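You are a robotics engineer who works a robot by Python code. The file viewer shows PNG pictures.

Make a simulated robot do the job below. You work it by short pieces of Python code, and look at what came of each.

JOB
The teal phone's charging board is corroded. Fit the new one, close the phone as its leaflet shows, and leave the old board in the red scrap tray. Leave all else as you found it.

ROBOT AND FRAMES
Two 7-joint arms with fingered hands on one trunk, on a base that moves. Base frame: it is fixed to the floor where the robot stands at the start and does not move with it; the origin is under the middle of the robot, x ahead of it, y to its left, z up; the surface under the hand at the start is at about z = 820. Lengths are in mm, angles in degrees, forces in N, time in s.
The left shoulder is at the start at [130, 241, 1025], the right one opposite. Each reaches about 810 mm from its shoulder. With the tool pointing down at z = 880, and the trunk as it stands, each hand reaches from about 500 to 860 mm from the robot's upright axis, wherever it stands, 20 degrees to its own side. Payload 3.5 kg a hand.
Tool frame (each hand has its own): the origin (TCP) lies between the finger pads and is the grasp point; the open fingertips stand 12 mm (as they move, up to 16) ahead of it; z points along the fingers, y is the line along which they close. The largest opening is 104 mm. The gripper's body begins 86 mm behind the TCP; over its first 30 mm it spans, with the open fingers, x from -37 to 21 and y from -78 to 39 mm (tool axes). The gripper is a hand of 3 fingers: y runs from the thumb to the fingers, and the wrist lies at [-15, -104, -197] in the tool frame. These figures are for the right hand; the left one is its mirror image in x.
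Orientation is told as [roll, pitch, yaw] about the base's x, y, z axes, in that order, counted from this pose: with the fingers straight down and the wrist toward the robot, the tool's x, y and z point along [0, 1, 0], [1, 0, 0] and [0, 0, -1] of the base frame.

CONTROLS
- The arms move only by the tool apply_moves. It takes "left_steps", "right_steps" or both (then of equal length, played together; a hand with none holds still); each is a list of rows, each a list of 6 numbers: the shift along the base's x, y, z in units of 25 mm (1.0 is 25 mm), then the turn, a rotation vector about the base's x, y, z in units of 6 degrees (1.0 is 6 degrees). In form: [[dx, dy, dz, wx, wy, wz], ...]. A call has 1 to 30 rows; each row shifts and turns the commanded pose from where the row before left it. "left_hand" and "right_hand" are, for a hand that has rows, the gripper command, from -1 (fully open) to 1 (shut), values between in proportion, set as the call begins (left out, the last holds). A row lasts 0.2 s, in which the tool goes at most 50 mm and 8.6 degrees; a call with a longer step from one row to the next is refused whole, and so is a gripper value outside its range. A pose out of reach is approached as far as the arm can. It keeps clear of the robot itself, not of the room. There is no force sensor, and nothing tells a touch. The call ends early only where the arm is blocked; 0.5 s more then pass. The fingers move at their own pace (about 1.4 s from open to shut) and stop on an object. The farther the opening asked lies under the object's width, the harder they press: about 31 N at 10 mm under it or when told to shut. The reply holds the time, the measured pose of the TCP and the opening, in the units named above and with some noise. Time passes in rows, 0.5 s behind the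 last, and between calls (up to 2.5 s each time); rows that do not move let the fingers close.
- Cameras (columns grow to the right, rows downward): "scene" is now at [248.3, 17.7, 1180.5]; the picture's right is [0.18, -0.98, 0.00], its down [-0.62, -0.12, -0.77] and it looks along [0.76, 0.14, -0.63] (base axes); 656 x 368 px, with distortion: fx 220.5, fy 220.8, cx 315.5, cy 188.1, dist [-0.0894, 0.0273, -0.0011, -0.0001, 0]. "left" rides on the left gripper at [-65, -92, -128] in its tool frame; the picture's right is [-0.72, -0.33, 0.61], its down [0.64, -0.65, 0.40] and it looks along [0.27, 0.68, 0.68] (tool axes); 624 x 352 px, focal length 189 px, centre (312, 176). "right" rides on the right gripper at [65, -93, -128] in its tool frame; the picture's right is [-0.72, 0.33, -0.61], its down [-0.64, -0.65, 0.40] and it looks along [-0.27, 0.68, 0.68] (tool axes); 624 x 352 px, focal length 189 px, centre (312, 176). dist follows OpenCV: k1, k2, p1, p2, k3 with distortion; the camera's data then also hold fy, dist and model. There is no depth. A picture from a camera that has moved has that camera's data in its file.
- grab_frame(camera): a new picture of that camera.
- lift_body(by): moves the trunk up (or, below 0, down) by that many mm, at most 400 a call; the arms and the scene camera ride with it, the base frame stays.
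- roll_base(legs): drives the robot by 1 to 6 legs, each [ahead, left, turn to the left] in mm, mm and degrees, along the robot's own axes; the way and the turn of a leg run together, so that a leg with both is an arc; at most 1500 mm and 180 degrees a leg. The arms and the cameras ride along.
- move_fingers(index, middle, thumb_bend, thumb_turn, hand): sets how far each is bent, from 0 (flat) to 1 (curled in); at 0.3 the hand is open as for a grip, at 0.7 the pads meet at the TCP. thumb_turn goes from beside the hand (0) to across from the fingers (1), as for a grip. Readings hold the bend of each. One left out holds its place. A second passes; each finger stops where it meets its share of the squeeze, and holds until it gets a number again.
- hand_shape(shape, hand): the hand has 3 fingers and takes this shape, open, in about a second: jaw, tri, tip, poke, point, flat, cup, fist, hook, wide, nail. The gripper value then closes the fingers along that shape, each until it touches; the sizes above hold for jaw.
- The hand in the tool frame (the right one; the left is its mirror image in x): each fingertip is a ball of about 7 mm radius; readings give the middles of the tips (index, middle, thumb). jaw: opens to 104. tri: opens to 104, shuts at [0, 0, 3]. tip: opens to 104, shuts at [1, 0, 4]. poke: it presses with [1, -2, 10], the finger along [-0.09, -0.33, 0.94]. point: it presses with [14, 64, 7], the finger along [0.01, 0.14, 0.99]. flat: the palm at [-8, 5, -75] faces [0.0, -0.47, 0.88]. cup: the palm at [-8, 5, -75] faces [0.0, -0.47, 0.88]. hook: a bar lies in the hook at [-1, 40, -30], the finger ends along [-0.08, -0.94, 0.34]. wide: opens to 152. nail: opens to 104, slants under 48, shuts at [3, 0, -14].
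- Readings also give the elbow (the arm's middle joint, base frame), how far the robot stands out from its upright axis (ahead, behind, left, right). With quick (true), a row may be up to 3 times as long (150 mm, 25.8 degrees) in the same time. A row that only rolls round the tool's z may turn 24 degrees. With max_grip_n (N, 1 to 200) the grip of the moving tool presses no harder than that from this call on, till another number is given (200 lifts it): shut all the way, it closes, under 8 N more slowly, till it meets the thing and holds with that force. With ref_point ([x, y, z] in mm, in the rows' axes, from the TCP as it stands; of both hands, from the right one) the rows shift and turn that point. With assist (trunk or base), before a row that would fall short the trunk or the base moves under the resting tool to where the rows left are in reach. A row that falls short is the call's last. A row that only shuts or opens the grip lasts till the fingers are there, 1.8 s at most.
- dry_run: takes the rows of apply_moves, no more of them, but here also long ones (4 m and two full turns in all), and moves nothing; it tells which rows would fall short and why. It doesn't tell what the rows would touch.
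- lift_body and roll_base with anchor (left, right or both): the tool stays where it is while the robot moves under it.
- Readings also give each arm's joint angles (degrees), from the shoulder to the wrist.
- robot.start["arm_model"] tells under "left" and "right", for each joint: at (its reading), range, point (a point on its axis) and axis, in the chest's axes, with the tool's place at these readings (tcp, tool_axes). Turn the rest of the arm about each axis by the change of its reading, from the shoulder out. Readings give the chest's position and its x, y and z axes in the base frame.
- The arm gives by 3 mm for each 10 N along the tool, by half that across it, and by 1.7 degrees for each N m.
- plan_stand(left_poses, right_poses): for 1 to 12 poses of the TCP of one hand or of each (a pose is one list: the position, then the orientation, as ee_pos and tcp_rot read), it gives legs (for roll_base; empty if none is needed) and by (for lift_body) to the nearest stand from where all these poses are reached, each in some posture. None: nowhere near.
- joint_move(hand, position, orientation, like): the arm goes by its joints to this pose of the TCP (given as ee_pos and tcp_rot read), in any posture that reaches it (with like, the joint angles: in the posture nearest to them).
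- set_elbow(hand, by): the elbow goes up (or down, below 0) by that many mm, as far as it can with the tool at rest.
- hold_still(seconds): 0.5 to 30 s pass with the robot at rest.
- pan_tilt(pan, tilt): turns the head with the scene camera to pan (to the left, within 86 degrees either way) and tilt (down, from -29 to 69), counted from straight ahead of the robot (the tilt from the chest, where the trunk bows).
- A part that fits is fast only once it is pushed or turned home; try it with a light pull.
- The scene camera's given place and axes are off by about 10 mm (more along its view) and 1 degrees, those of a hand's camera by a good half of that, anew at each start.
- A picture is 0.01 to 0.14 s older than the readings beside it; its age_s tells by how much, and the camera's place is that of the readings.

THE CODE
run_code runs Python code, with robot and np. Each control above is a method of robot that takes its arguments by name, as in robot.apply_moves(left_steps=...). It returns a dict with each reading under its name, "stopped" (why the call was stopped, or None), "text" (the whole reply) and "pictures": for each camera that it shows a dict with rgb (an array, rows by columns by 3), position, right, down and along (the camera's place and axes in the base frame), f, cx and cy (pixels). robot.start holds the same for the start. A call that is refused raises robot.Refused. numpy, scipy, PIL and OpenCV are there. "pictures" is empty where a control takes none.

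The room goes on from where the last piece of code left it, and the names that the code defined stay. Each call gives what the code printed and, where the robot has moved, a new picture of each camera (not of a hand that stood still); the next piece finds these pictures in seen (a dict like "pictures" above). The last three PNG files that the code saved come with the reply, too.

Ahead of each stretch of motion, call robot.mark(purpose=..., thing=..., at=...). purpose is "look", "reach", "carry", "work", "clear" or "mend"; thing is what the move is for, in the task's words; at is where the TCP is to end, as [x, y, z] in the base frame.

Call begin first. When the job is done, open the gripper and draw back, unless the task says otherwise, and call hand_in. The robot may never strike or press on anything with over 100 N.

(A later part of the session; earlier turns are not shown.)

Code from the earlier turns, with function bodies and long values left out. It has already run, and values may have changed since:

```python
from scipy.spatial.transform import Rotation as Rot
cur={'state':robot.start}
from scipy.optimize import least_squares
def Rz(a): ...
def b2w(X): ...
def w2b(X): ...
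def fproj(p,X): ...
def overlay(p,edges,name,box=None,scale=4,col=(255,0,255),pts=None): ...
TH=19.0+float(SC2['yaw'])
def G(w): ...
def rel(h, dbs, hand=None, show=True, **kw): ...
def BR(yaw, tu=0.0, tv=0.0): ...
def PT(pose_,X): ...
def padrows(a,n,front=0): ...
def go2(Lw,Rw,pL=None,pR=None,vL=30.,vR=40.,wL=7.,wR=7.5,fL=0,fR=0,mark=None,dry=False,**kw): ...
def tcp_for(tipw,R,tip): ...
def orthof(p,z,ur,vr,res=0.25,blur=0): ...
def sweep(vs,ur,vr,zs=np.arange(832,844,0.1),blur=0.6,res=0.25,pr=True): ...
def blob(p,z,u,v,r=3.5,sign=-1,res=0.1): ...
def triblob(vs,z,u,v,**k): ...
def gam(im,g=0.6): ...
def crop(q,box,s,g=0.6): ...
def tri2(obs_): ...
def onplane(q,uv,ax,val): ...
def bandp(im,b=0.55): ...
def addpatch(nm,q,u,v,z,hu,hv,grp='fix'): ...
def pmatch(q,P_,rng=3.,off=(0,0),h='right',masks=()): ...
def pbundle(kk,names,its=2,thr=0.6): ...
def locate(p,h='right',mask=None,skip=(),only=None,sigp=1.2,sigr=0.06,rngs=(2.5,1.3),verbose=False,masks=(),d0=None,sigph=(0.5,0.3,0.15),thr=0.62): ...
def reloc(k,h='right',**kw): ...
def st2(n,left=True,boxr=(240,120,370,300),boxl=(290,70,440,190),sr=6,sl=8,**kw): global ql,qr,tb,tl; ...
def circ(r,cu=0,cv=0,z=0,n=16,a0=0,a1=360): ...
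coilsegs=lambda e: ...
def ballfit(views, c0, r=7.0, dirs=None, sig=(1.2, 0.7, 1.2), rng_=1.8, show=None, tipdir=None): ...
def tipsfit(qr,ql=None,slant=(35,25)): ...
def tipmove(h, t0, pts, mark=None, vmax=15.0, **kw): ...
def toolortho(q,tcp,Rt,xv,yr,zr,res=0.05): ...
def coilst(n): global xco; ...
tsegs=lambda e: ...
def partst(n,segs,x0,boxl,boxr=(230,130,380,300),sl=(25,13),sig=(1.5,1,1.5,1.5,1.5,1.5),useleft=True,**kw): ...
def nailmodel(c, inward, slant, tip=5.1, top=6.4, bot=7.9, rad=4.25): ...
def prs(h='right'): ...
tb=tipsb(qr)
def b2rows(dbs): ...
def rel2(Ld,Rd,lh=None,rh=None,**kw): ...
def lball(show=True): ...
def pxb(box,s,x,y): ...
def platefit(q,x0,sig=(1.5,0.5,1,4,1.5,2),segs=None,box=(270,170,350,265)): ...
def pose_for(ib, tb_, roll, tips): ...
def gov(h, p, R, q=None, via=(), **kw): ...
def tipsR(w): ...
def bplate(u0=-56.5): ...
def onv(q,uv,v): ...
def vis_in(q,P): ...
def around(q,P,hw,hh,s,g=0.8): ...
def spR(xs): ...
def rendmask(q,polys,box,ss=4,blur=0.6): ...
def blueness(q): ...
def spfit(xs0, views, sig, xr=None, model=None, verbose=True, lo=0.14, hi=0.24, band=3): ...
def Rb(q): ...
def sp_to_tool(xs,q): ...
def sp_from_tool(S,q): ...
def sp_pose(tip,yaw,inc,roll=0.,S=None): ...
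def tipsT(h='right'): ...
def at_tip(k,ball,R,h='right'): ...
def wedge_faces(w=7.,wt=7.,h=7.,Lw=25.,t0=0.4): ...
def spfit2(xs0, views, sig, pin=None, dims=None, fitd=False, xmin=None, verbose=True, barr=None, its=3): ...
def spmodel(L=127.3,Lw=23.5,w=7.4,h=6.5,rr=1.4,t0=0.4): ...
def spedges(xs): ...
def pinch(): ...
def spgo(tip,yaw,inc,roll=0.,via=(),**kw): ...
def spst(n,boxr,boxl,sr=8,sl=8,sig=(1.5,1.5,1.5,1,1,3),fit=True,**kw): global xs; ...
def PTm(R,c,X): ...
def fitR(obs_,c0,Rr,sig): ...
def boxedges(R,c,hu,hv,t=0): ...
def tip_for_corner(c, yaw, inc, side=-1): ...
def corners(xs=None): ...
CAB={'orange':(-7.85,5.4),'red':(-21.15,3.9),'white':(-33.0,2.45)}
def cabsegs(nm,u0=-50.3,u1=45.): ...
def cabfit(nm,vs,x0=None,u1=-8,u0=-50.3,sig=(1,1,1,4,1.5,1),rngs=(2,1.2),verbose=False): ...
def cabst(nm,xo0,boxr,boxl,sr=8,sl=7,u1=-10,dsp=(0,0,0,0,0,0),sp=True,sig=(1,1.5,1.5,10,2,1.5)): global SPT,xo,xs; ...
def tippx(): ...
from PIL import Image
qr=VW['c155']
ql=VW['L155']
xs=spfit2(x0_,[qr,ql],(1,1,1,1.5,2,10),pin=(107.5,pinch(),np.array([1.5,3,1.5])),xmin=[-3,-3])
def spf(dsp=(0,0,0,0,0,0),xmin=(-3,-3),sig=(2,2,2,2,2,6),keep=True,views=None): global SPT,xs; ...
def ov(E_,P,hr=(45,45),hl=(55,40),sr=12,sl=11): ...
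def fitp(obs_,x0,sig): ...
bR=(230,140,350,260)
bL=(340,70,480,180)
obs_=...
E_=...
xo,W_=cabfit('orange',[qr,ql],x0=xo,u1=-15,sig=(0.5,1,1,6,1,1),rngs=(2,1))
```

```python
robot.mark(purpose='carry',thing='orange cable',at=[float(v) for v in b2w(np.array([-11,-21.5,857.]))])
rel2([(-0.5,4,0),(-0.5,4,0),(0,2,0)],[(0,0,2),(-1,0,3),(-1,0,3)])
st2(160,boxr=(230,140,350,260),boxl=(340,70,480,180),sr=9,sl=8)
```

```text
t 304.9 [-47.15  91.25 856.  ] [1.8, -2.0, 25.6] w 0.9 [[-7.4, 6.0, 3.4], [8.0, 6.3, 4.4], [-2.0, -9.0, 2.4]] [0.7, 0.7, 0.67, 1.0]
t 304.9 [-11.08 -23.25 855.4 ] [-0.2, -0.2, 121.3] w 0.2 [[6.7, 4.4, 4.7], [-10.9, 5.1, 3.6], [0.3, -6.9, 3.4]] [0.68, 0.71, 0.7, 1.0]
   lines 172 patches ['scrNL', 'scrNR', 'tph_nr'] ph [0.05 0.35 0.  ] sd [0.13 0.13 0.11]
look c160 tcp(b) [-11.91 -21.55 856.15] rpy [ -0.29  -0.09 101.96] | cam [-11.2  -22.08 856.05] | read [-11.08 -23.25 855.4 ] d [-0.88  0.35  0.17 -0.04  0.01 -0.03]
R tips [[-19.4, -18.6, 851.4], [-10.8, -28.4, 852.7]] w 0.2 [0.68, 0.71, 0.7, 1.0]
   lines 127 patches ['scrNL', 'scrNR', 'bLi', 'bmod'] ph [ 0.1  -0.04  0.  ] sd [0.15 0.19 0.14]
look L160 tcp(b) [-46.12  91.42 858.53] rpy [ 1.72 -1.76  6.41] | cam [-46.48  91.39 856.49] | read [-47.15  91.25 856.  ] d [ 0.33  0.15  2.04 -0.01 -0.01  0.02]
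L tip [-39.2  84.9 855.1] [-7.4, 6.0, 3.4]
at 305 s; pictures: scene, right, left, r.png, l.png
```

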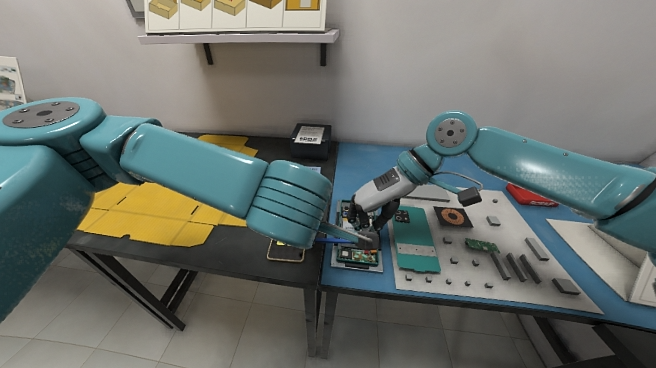

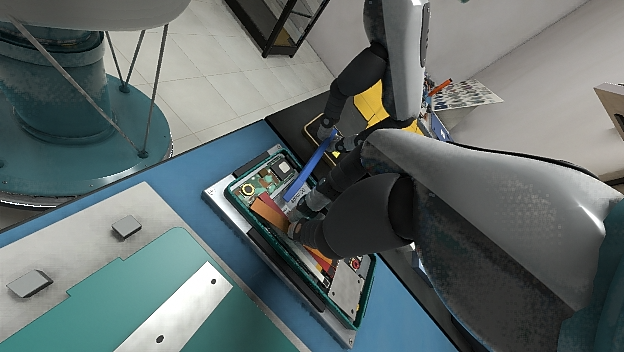

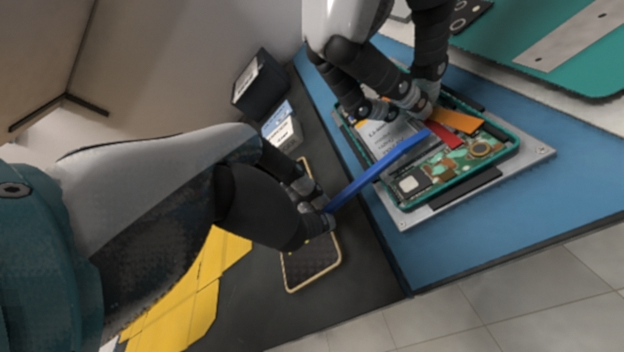

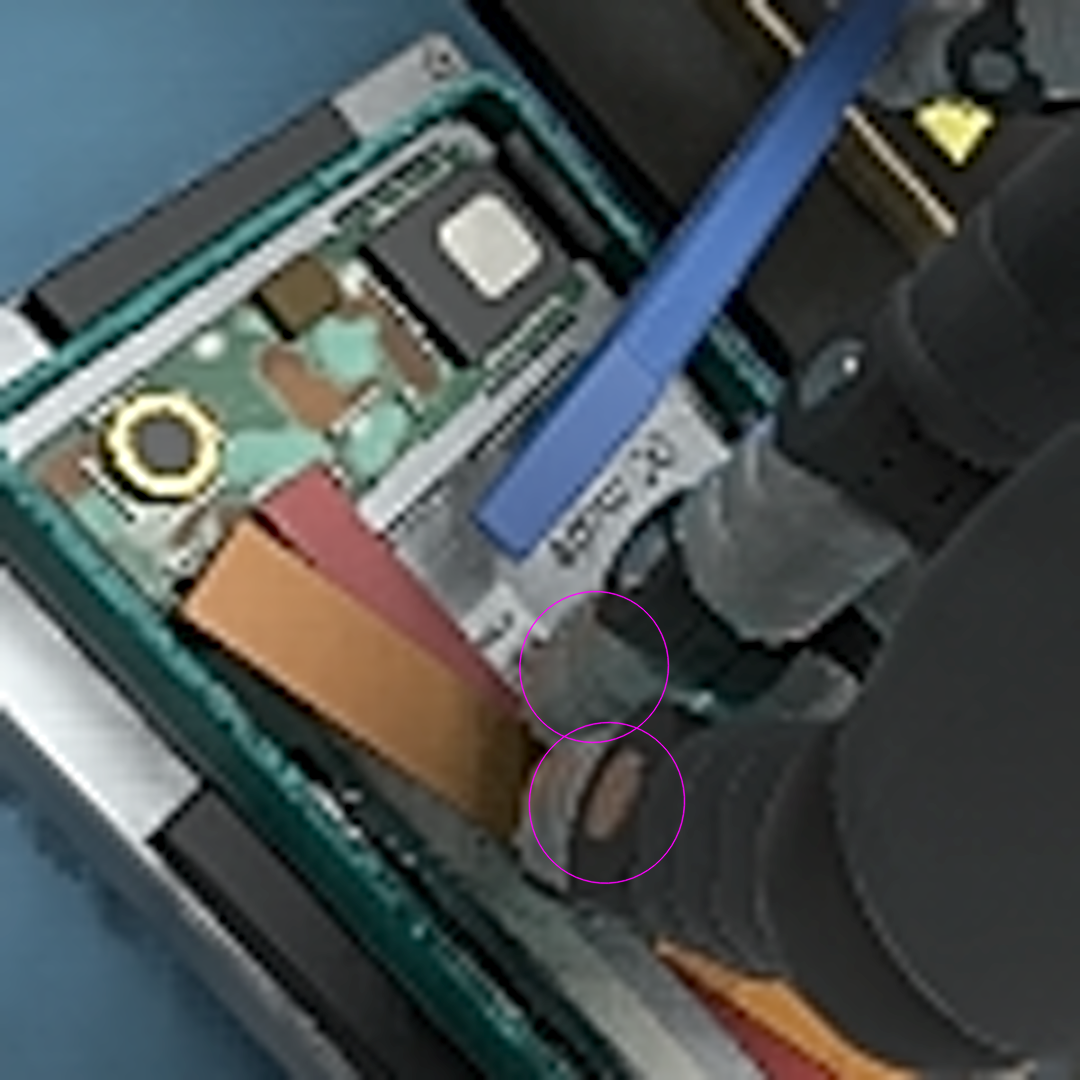

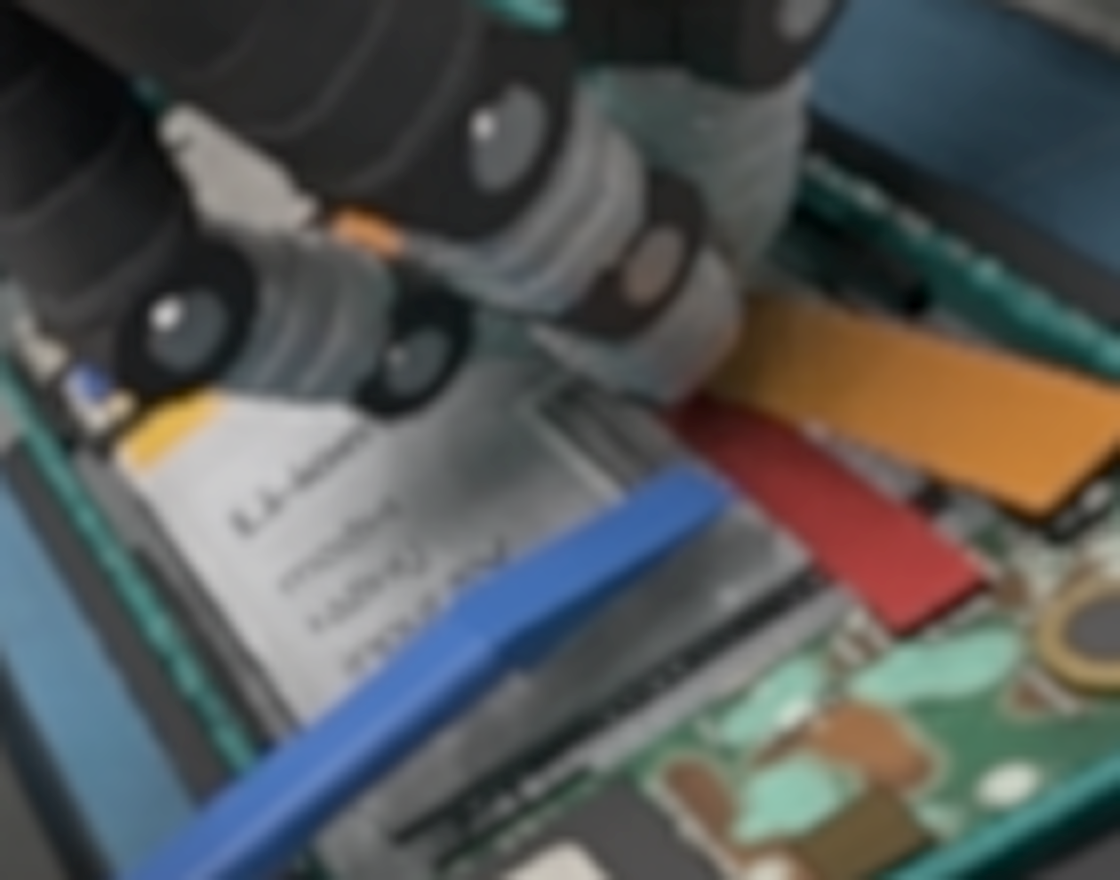

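```python
bR=(230,140,350,260)
obs_=[(qr,pxb(bR,9,247,517),(-50.3,5.4,0)),(ql,pxb(bL,8,1038,515),(-50.3,5.4,0)),(qr,pxb(bR,9,180,610),(-50.3,-5.4,0))]
xo=fitp(obs_,[-2,-22,840.3,0,2.2,15],(3,3,0.5,10,0.3,5))
xo,W_=cabfit('orange',[qr,ql],x0=xo,u1=-20,sig=(0.5,1,0.5,6,0.5,1),rngs=(1.5,1))
def cabout(xo,nm):
    hw=CAB[nm][1];c=PT(xo,[[-50.3,hw,0],[50.3,hw,0],[50.3,-hw,0],[-50.3,-hw,0]]);return [(c[i],c[(i+1)%4]) for i in range(4)]
def cabtab(xo,nm,us=(-50.3,-38,-16,-6,0,50.3)):
    hw=CAB[nm][1]
    for uu in us: print(uu,w2b(PT(xo,[[uu,hw,0],[uu,-hw,0]])).round(1).tolist())
cabtab(xo,'orange');spf()
ov(spedges(xs)+cabout(xo,'orange'),(-10,-20,842),hr=(65,65),sr=8,hl=(70,50),sl=8)
```

```text
fit [ -1.21 -23.01 839.88   1.52   2.07  13.82] res [-0.2 -0.1 -0.  -0.2  0.2 -0.1]
orange [ -1.5  -23.28 840.38  -0.74   1.99  14.19] near [-50.23 -35.6  842.13] far [ 47.24 -10.95 838.64]
-50.3 [[-51.6, -30.4, 842.1], [-48.9, -40.8, 842.2]]
-38 [[-39.6, -27.3, 841.6], [-37.0, -37.8, 841.8]]
-16 [[-18.3, -22.0, 840.9], [-15.7, -32.4, 841.0]]
-6 [[-8.6, -19.5, 840.5], [-6.0, -30.0, 840.7]]
0 [[-2.8, -18.0, 840.3], [-0.2, -28.5, 840.5]]
50.3 [[45.9, -5.7, 838.6], [48.6, -16.2, 838.7]]
pred    [-33.98 -13.58 847.96  97.89   2.43  -0.14]
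spudger [-34.03 -14.45 847.51  97.64   2.74   1.59] sd [0.04 0.04 0.06 0.09 0.16 0.52] cost 303
[[-30.56, -13.98, 847.42], [-37.49, -14.92, 847.61]]
r.png (230, 160, 360, 290) 8
l.png (347, 63, 487, 163) 8
at 305 s; pictures: r.png, l.png
```

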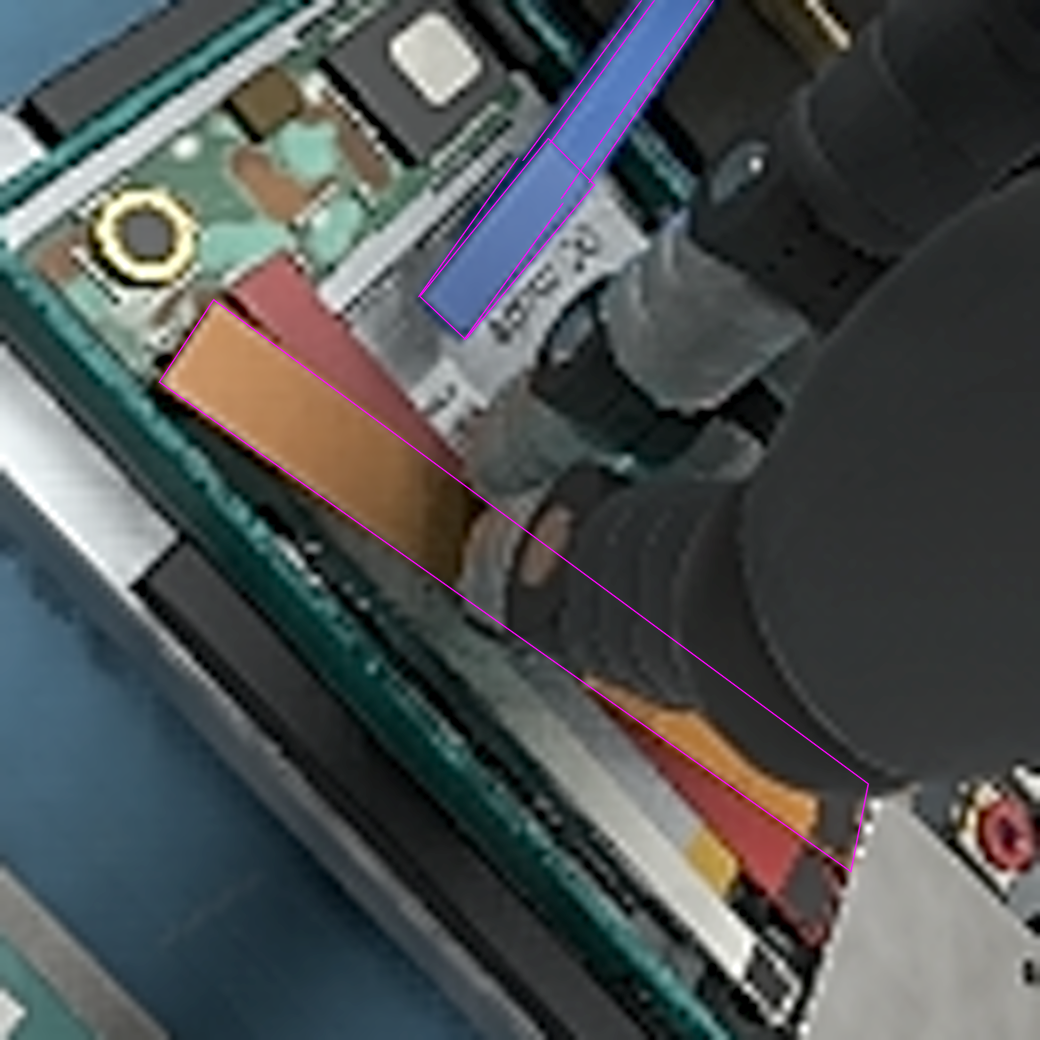

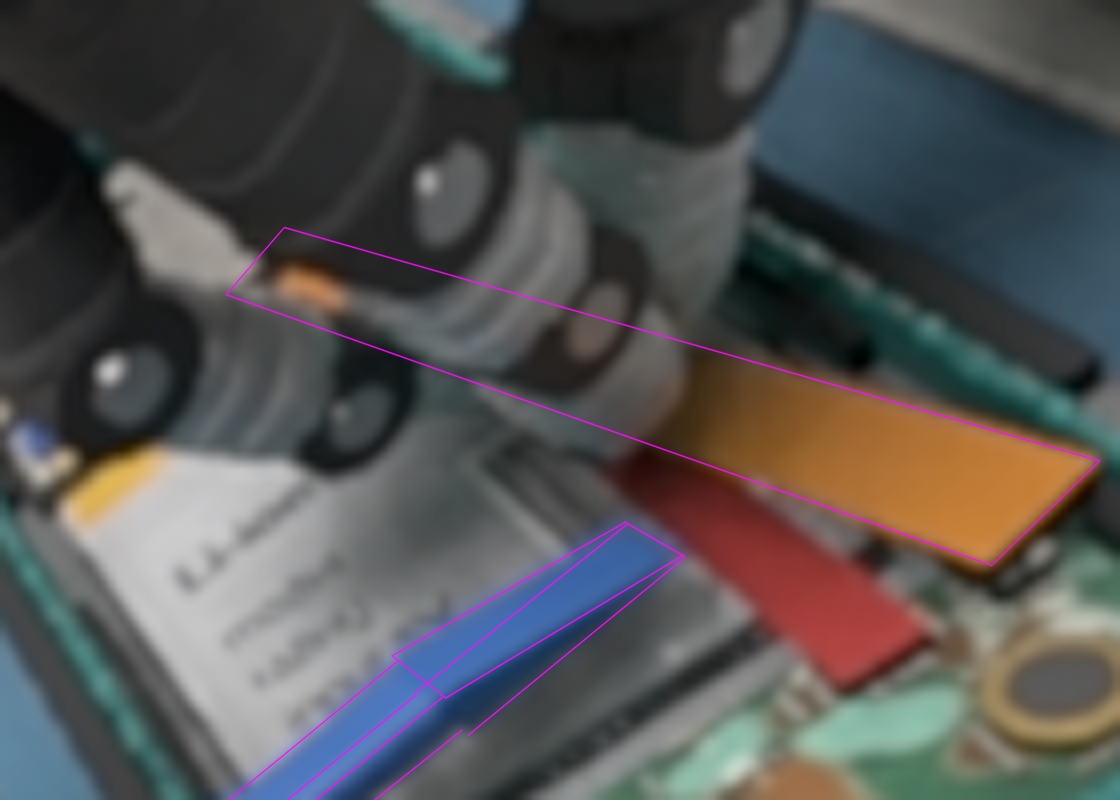

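```python
robot.mark(purpose='mend',thing='orange cable',at=[float(v) for v in sp_pose((-37,-29,846.5),97.6,0)[0]])
pL=(ql['tcp'],ql['Rt']);pR=(qr['tcp'],qr['Rt'])
r=go2([sp_pose((-37,-19,839.3),97.6,4.5),sp_pose((-36.8,-24,838.4),97.6,4.2),sp_pose((-36,-37,838.4),97.6,4),sp_pose((-36,-37,846.5),97.6,0),sp_pose((-37,-29.5,846.5),97.6,0)],[(b2w(np.array([-9.5,-21.5,857.])),BR(100))],pL=pL,pR=pR,vL=3.5,vR=2,right_hand=G(12))
st2(161,boxr=(230,140,350,260),boxl=(350,70,490,180),sr=9,sl=8)
```

```text
t 308.0 stopped None
  left [576.9, 225.4, 850.8] [-0.9, -3.7, 25.5] w 0.0 jaw q [117.6, 22.9, -96.0, 127.7, 58.0, -98.1, 112.3]
  right [650.6, 146.3, 856.6] [0.1, 0.4, 119.4] w 11.7 jaw q [110.1, 28.7, -88.1, 87.0, 118.6, -67.4, -48.7]
   lines 172 patches ['scrNL', 'scrNR', 'tph_nr'] ph [0.05 0.35 0.  ] sd [0.13 0.13 0.13]
look c161 tcp(b) [ -9.3  -20.57 857.16] rpy [  0.02   0.34 100.11] | cam [ -9.87 -19.91 858.27] | read [ -7.25 -22.57 856.6 ] d [ 0.81 -0.38 -1.07 -0.02  0.01  0.02]
R tips [[-17.5, -8.8, 853.1], [-6.2, -34.1, 854.8]] w 11.7 [0.65, 0.65, 0.65, 1.0]
   lines 133 patches ['scrNL', 'scrNR', 'bmod'] ph [0.11 0.01 0.  ] sd [0.15 0.2  0.14]
look L161 tcp(b) [-50.34  77.11 852.44] rpy [-0.85 -3.6   6.14] | cam [-50.07  75.89 851.81] | read [-50.75  76.4  850.8 ] d [-0.59  1.03  0.64 -0.01  0.    0.04]
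L tip [-43.4  71.  849. ] [-6.8, 6.0, 3.9]
at 308 s; pictures: scene, right, left, r.png, l.png
```

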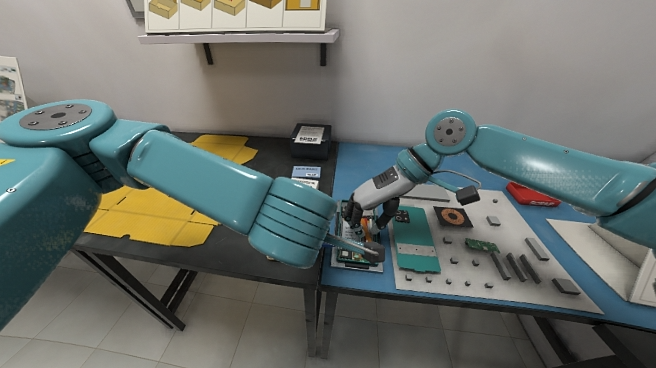

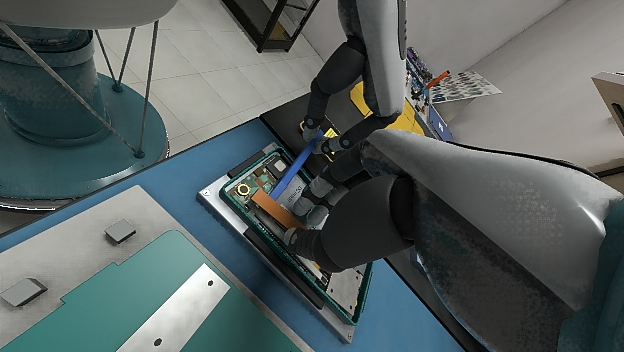

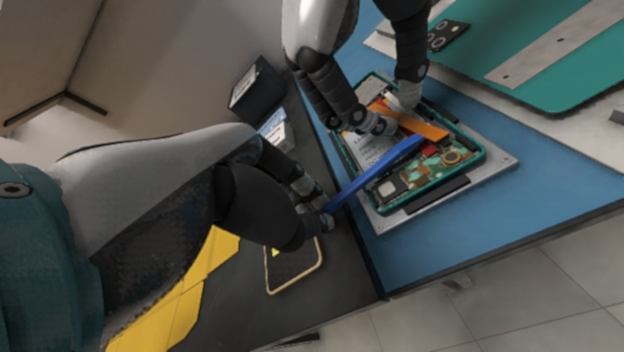

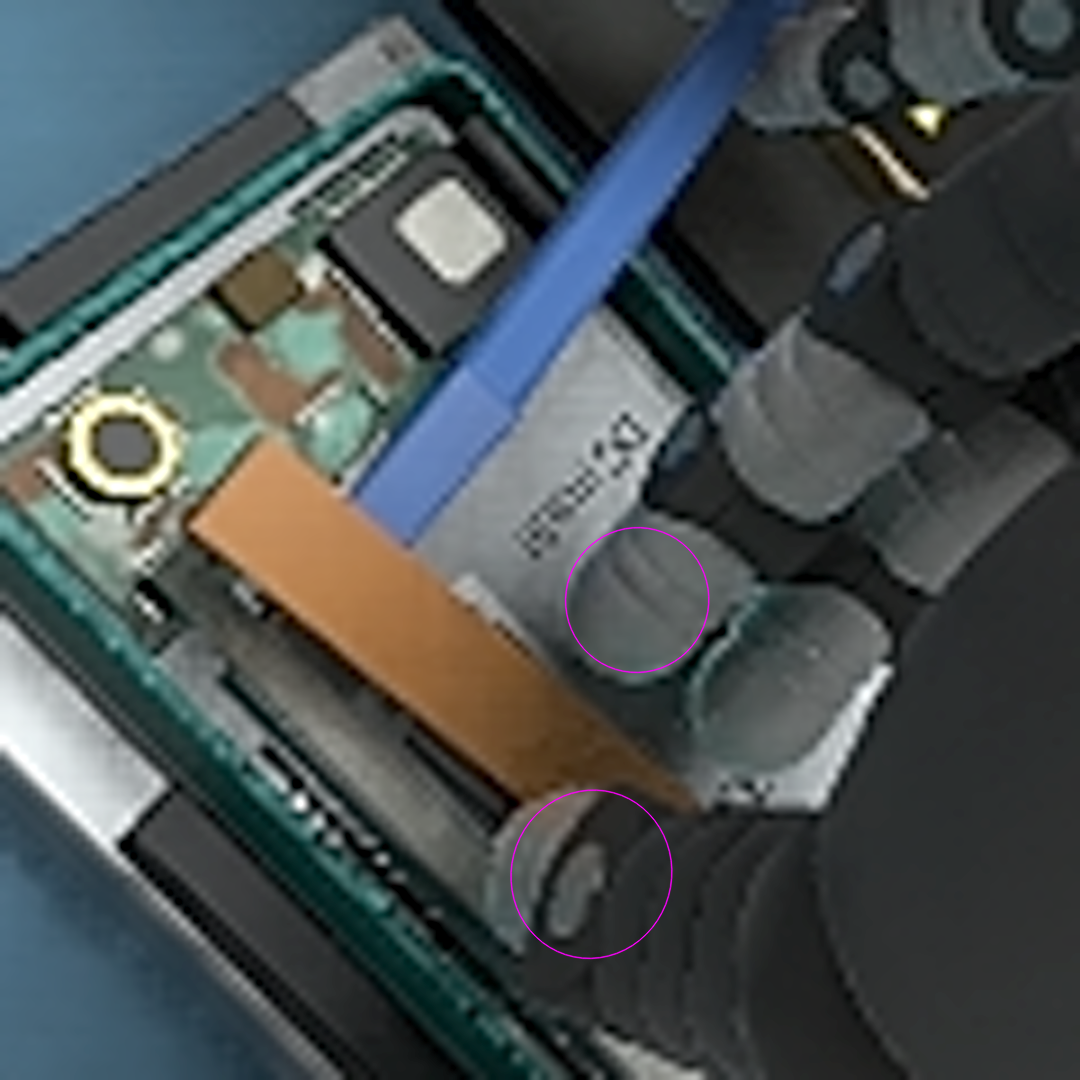

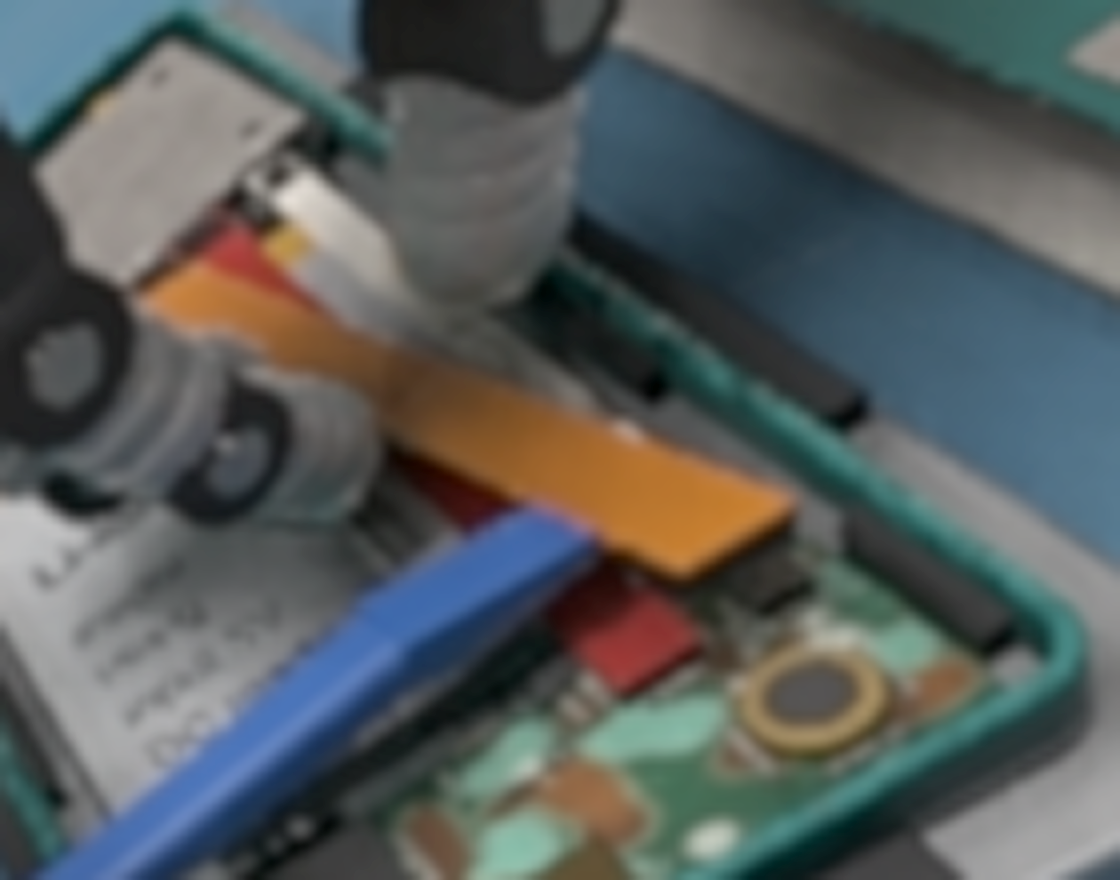

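```python
bR=(230,140,350,260);bL=(350,70,490,180)
obs_=[(qr,pxb(bR,9,270,432),(-50.3,5.4,0)),(ql,pxb(bL,8,685,578),(-50.3,5.4,0)),(qr,pxb(bR,9,187,525),(-50.3,-5.4,0)),(ql,pxb(bL,8,797,503),(-50.3,-5.4,0))]
def cabfar(obs_,far,x0,sig=(3,3,3,20,5,8),sf=(2,1.5,1)):
    x0=np.array(x0,float)
    def f(v): return np.concatenate([(fproj(q,PT(v,X))[0]-uv)/0.4 for q,uv,X in obs_]+[(v-x0)/np.array(sig),(w2b(PT(v,[50.3,0,0]))[0]-far)/np.array(sf)])
    s=least_squares(f,x0);print('fit',s.x.round(2),'res',(s.fun[:-9]*0.4).round(1));return s.x
xo=cabfar(obs_,np.array([47.5,-10.8,839]),[-2,-19,844,14,6,10])
xo,W_=cabfit('orange',[qr,ql],x0=xo,u1=-10,sig=(0.5,0.7,0.5,4,0.5,0.7),rngs=(1.5,1));cabtab(xo,'orange')
ov(cabout(xo,'orange'),(-10,-20,842),hr=(65,65),sr=8,hl=(70,50),sl=8)
```

```text
fit [ -3.58 -20.68 844.27  12.96   6.    10.89] res [-0.6 -0.1 -0.3 -0.2  0.1  0.1 -0.1  0. ]
orange [ -3.42 -21.04 844.57  10.75   5.75  10.59] near [-52.62 -30.23 849.61] far [ 45.77 -11.84 839.53]
-50.3 [[-53.5, -25.0, 850.6], [-51.7, -35.5, 848.6]]
-38 [[-41.5, -22.8, 849.4], [-39.7, -33.2, 847.4]]
-16 [[-19.9, -18.7, 847.2], [-18.2, -29.2, 845.2]]
-6 [[-10.2, -16.9, 846.2], [-8.4, -27.4, 844.2]]
0 [[-4.3, -15.8, 845.6], [-2.5, -26.3, 843.6]]
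50.3 [[44.9, -6.6, 840.5], [46.6, -17.1, 838.5]]
r.png (227, 159, 357, 289) 8
l.png (328, 72, 468, 172) 8
at 308 s; pictures: r.png, l.png
```

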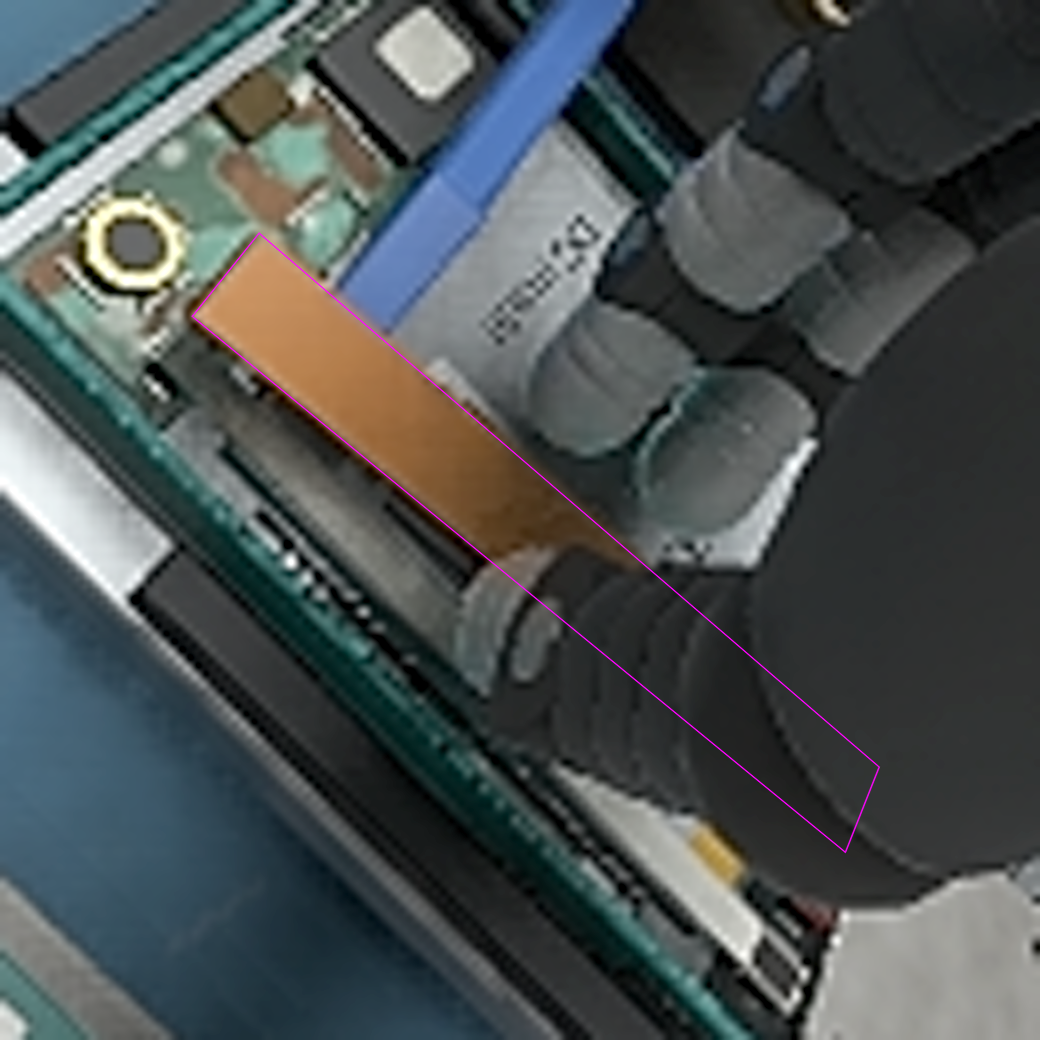

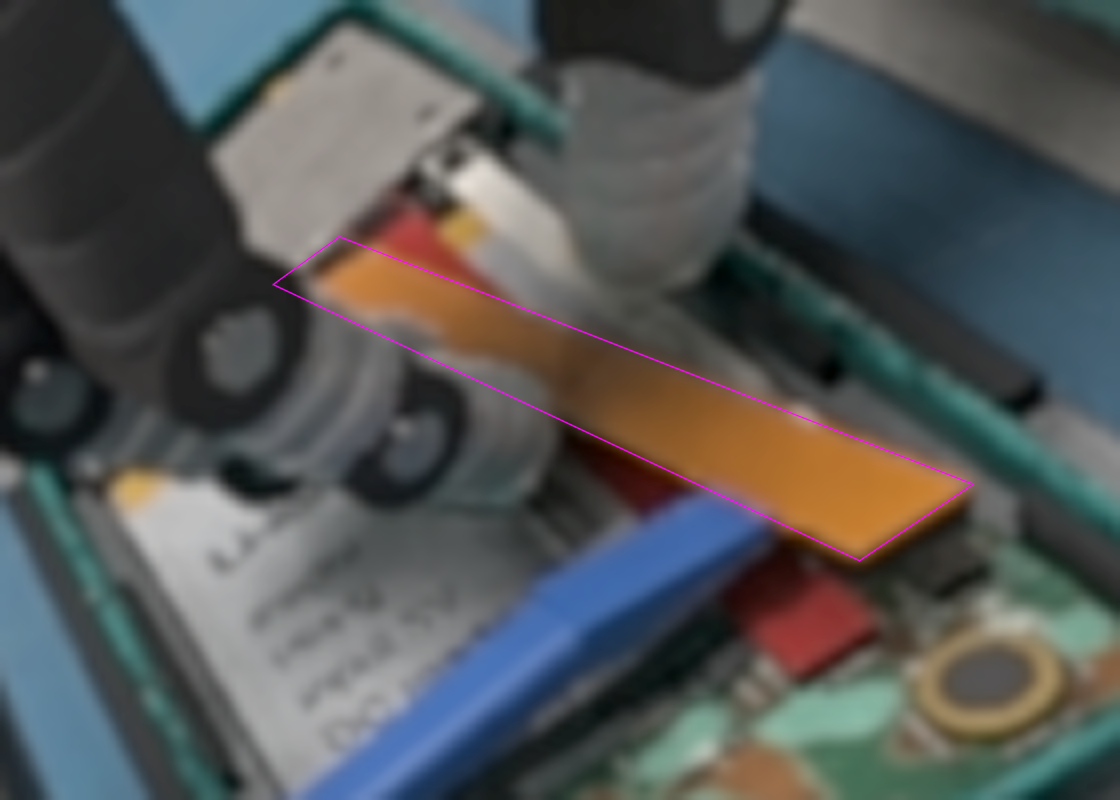

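```python
def cabgrip(xo,xc,dz=0.,extra=2.):
    Rc=Rot.from_euler('xyz',xo[3:6],degrees=True).as_matrix();R=Rz(TH)@Rc@Rz(-TH)@BR(90,0,extra)
    P=PT(xo,[xc,0,-0.4+dz])[0];return P-R@np.array([-1,-1,3.8]),R
xo2=np.array(xo)+[0.2,0,1.75,0,2.0,0]
pR_,RR_=cabgrip(xo2,-8.5);print(w2b(pR_),w2b(pR_+tipsT()@RR_.T))
pL=(ql['tcp'],ql['Rt']);pR=(qr['tcp'],qr['Rt'])
r=go2([(ql['tcp']+[0,0,3],ql['Rt'])],[(pR_-5*RR_[:,2],RR_),(pR_,RR_)],pL=pL,pR=pR,vL=0.8,vR=2.5,wR=5,mark=('reach','orange cable','right'))
st2(162,boxr=(230,140,350,260),boxl=(350,70,490,180),sr=9,sl=8);print(tb.round(1))
xo,W_=cabfit('orange',[qr,ql],x0=xo2,u1=-20,sig=(0.7,1,1,4,0.7,0.7),rngs=(2.5,1.5,1));cabtab(xo,'orange')
def incab(xo,P): return (np.atleast_2d(P)-xo[:3])@Rot.from_euler('xyz',xo[3:6],degrees=True).as_matrix()
print(incab(xo,tb).round(1))
ov(cabout(xo,'orange'),(-20,-20,846),hr=(55,55),sr=9,hl=(60,45),sl=9)
```

```text
[-12.05 -22.47 851.1 ] [[-20.52 -10.26 850.89]
 [ -3.62  -7.73 848.11]
 [ -9.69 -35.29 845.65]]
t 309.9 stopped None
  left [578.1, 225.3, 853.4] [-0.8, -3.7, 25.5] w 0.0 jaw q [117.9, 23.0, -95.6, 127.6, 58.5, -98.2, 112.0]
  right [649.9, 144.0, 852.3] [8.2, -12.8, 118.1] w 11.8 jaw q [101.7, 30.0, -81.9, 79.1, 129.4, -70.9, -57.3]
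   lines 169 patches ['scrNR', 'tph_nr'] ph [0.05 0.35 0.  ] sd [0.12 0.11 0.14]
look c162 tcp(b) [-10.95 -23.36 852.36] rpy [  8.12 -12.68  98.86] | cam [ -9.88 -24.26 851.86] | read [ -8.67 -24.51 852.3 ] d [-1.29  0.5   0.5  -0.   -0.    0.02]
R tips [[-19.4, -11.2, 852.2], [-9.7, -35.7, 846.2]] w 11.8 [0.65, 0.65, 0.65, 1.0]
   lines 134 patches ['scrNL', 'scrNR', 'blue', 'bmod'] ph [ 0.19 -0.16 -0.  ] sd [0.15 0.2  0.15]
look L162 tcp(b) [-50.19  77.12 855.86] rpy [-0.77 -3.67  6.18] | cam [-50.73  76.13 855.81] | read [-49.65  75.91 853.4 ] d [ 0.18  1.11  0.05 -0.01 -0.01  0.02]
L tip [-42.9  71.2 852.9] [-6.6, 6.4, 3.5]
[[-19.4 -11.2 852.2]
 [ -2.5  -8.6 849.3]
 [ -9.7 -35.7 846.2]]
orange [ -3.01 -22.45 847.48  13.13   7.53  11.  ] near [-51.96 -31.96 854.07] far [ 45.94 -12.94 840.89]
-50.3 [[-52.8, -26.8, 855.3], [-51.1, -37.2, 852.8]]
-38 [[-40.8, -24.4, 853.7], [-39.1, -34.8, 851.2]]
-16 [[-19.4, -20.3, 850.8], [-17.7, -30.7, 848.4]]
-6 [[-9.7, -18.4, 849.5], [-8.0, -28.8, 847.0]]
0 [[-3.9, -17.3, 848.7], [-2.2, -27.6, 846.3]]
50.3 [[45.1, -7.7, 842.1], [46.8, -18.1, 839.7]]
[[-14.5  14.5  -0.5]
 [  2.8  13.7  -0.9]
 [ -8.9 -11.9   0.2]]
r.png (237, 160, 347, 270) 9
l.png (344, 83, 464, 173) 9
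at 310 s; pictures: scene, right, left, r.png, l.png
```

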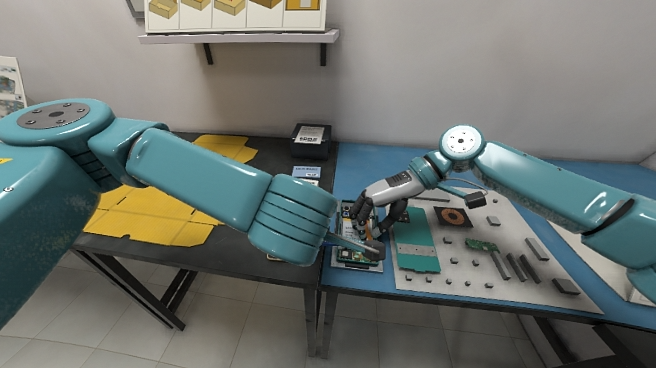

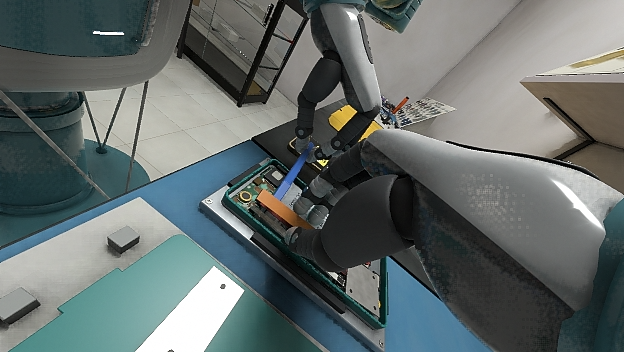

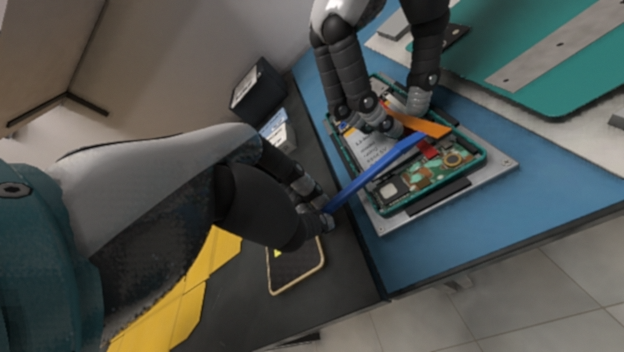

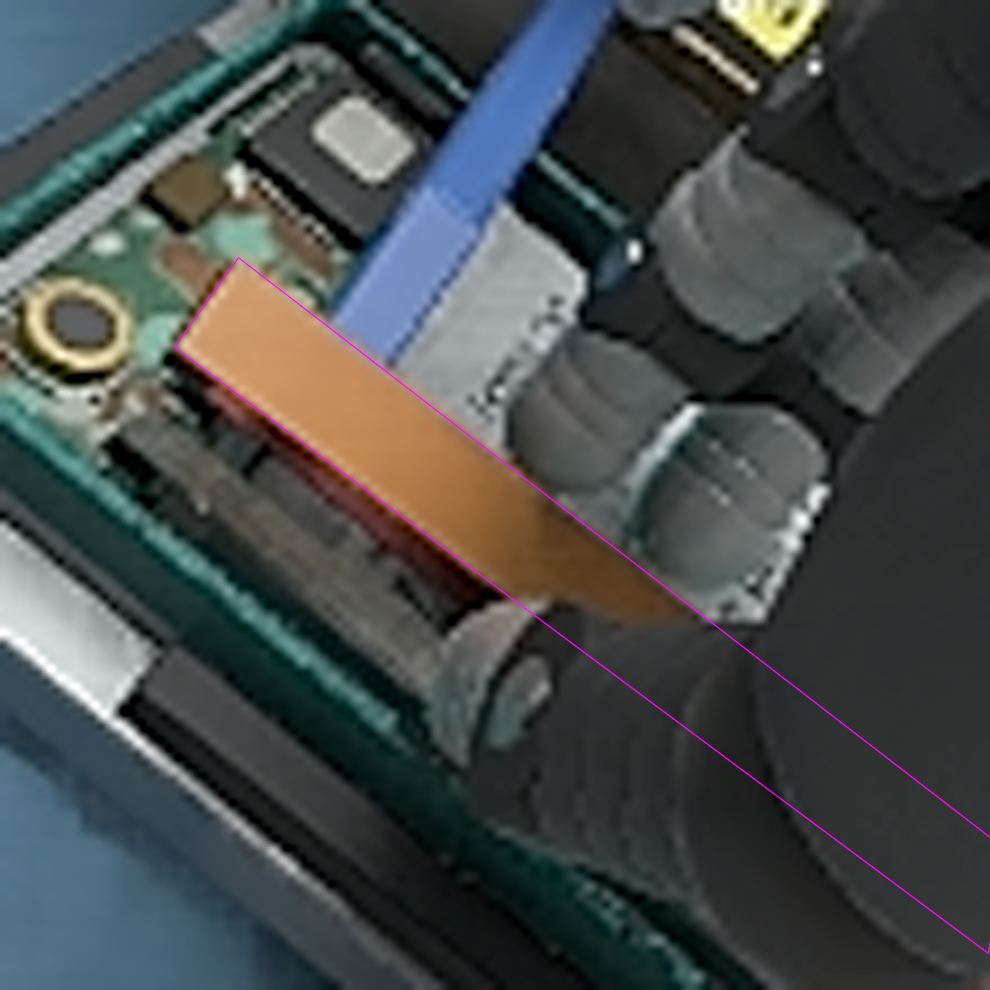

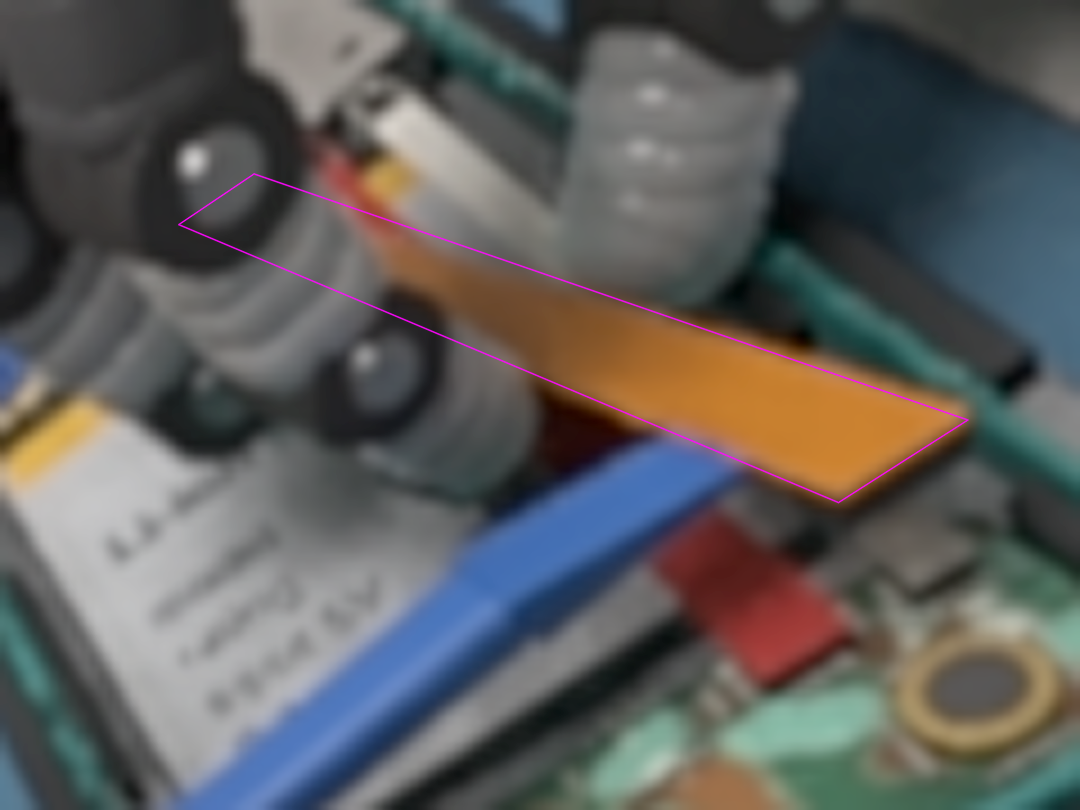

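```python
rel('right',[(0,0,0)],hand=1,max_grip_n=3)
w_=cur['state']['right_width']
st2(163,boxr=(230,140,350,260),boxl=(350,70,490,180),sr=9,sl=8);print(tb.round(1))
xo,W_=cabfit('orange',[qr,ql],x0=xo,u1=-22,sig=(0.7,1,1,6,0.7,1.5),rngs=(3,1.5,1));print(incab(xo,tb).round(1))
ov(cabout(xo,'orange'),(-20,-20,846),hr=(55,55),sr=9,hl=(60,45),sl=9)
```

```text
t 315.0 stop None [ -9.84 -24.84 850.5 ] [8.1, -12.5, 118.1] w 5.9 [[5.8, 7.1, 3.1], [-12.0, 9.0, 2.9], [0.2, -10.7, 3.2]]
   lines 172 patches ['scrNR', 'tph_nr'] ph [0.05 0.35 0.  ] sd [0.12 0.11 0.15]
look c163 tcp(b) [-10.8  -24.84 851.6 ] rpy [  8.13 -12.53  98.78] | cam [ -9.84 -25.37 849.94] | read [ -9.84 -24.84 850.5 ] d [-1.08  0.19  1.66  0.   -0.03  0.03]
R tips [[-18.0, -18.4, 850.9], [-9.9, -34.6, 846.2]] w 5.9 [0.7, 0.69, 0.67, 1.0]
   lines 133 patches ['scrNL', 'scrNR', 'blue', 'bLi', 'bmod'] ph [ 0.19  0.07 -0.01] sd [0.15 0.2  0.15]
look L163 tcp(b) [-50.21  76.78 855.76] rpy [-0.74 -3.68  6.17] | cam [-50.72  75.85 855.75] | read [-49.65  75.6  853.4 ] d [ 0.17  1.03 -0.    0.   -0.01  0.01]
L tip [-43.4  71.6 851.8] [-5.8, 5.9, 4.4]
[[-18.  -18.4 850.9]
 [ -1.  -13.4 849.1]
 [ -9.9 -34.6 846.2]]
orange [ -3.4  -22.56 847.53   8.98   6.75  10.65] near [-52.49 -31.79 853.44] far [ 45.69 -13.32 841.62]
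[[-13.9   6.9   0.7]
 [  3.9   8.7   0.7]
 [ -8.4 -10.8  -0.6]]
r.png (238, 158, 348, 268) 9
l.png (344, 83, 464, 173) 9
at 315 s; pictures: scene, right, r.png, l.png
```

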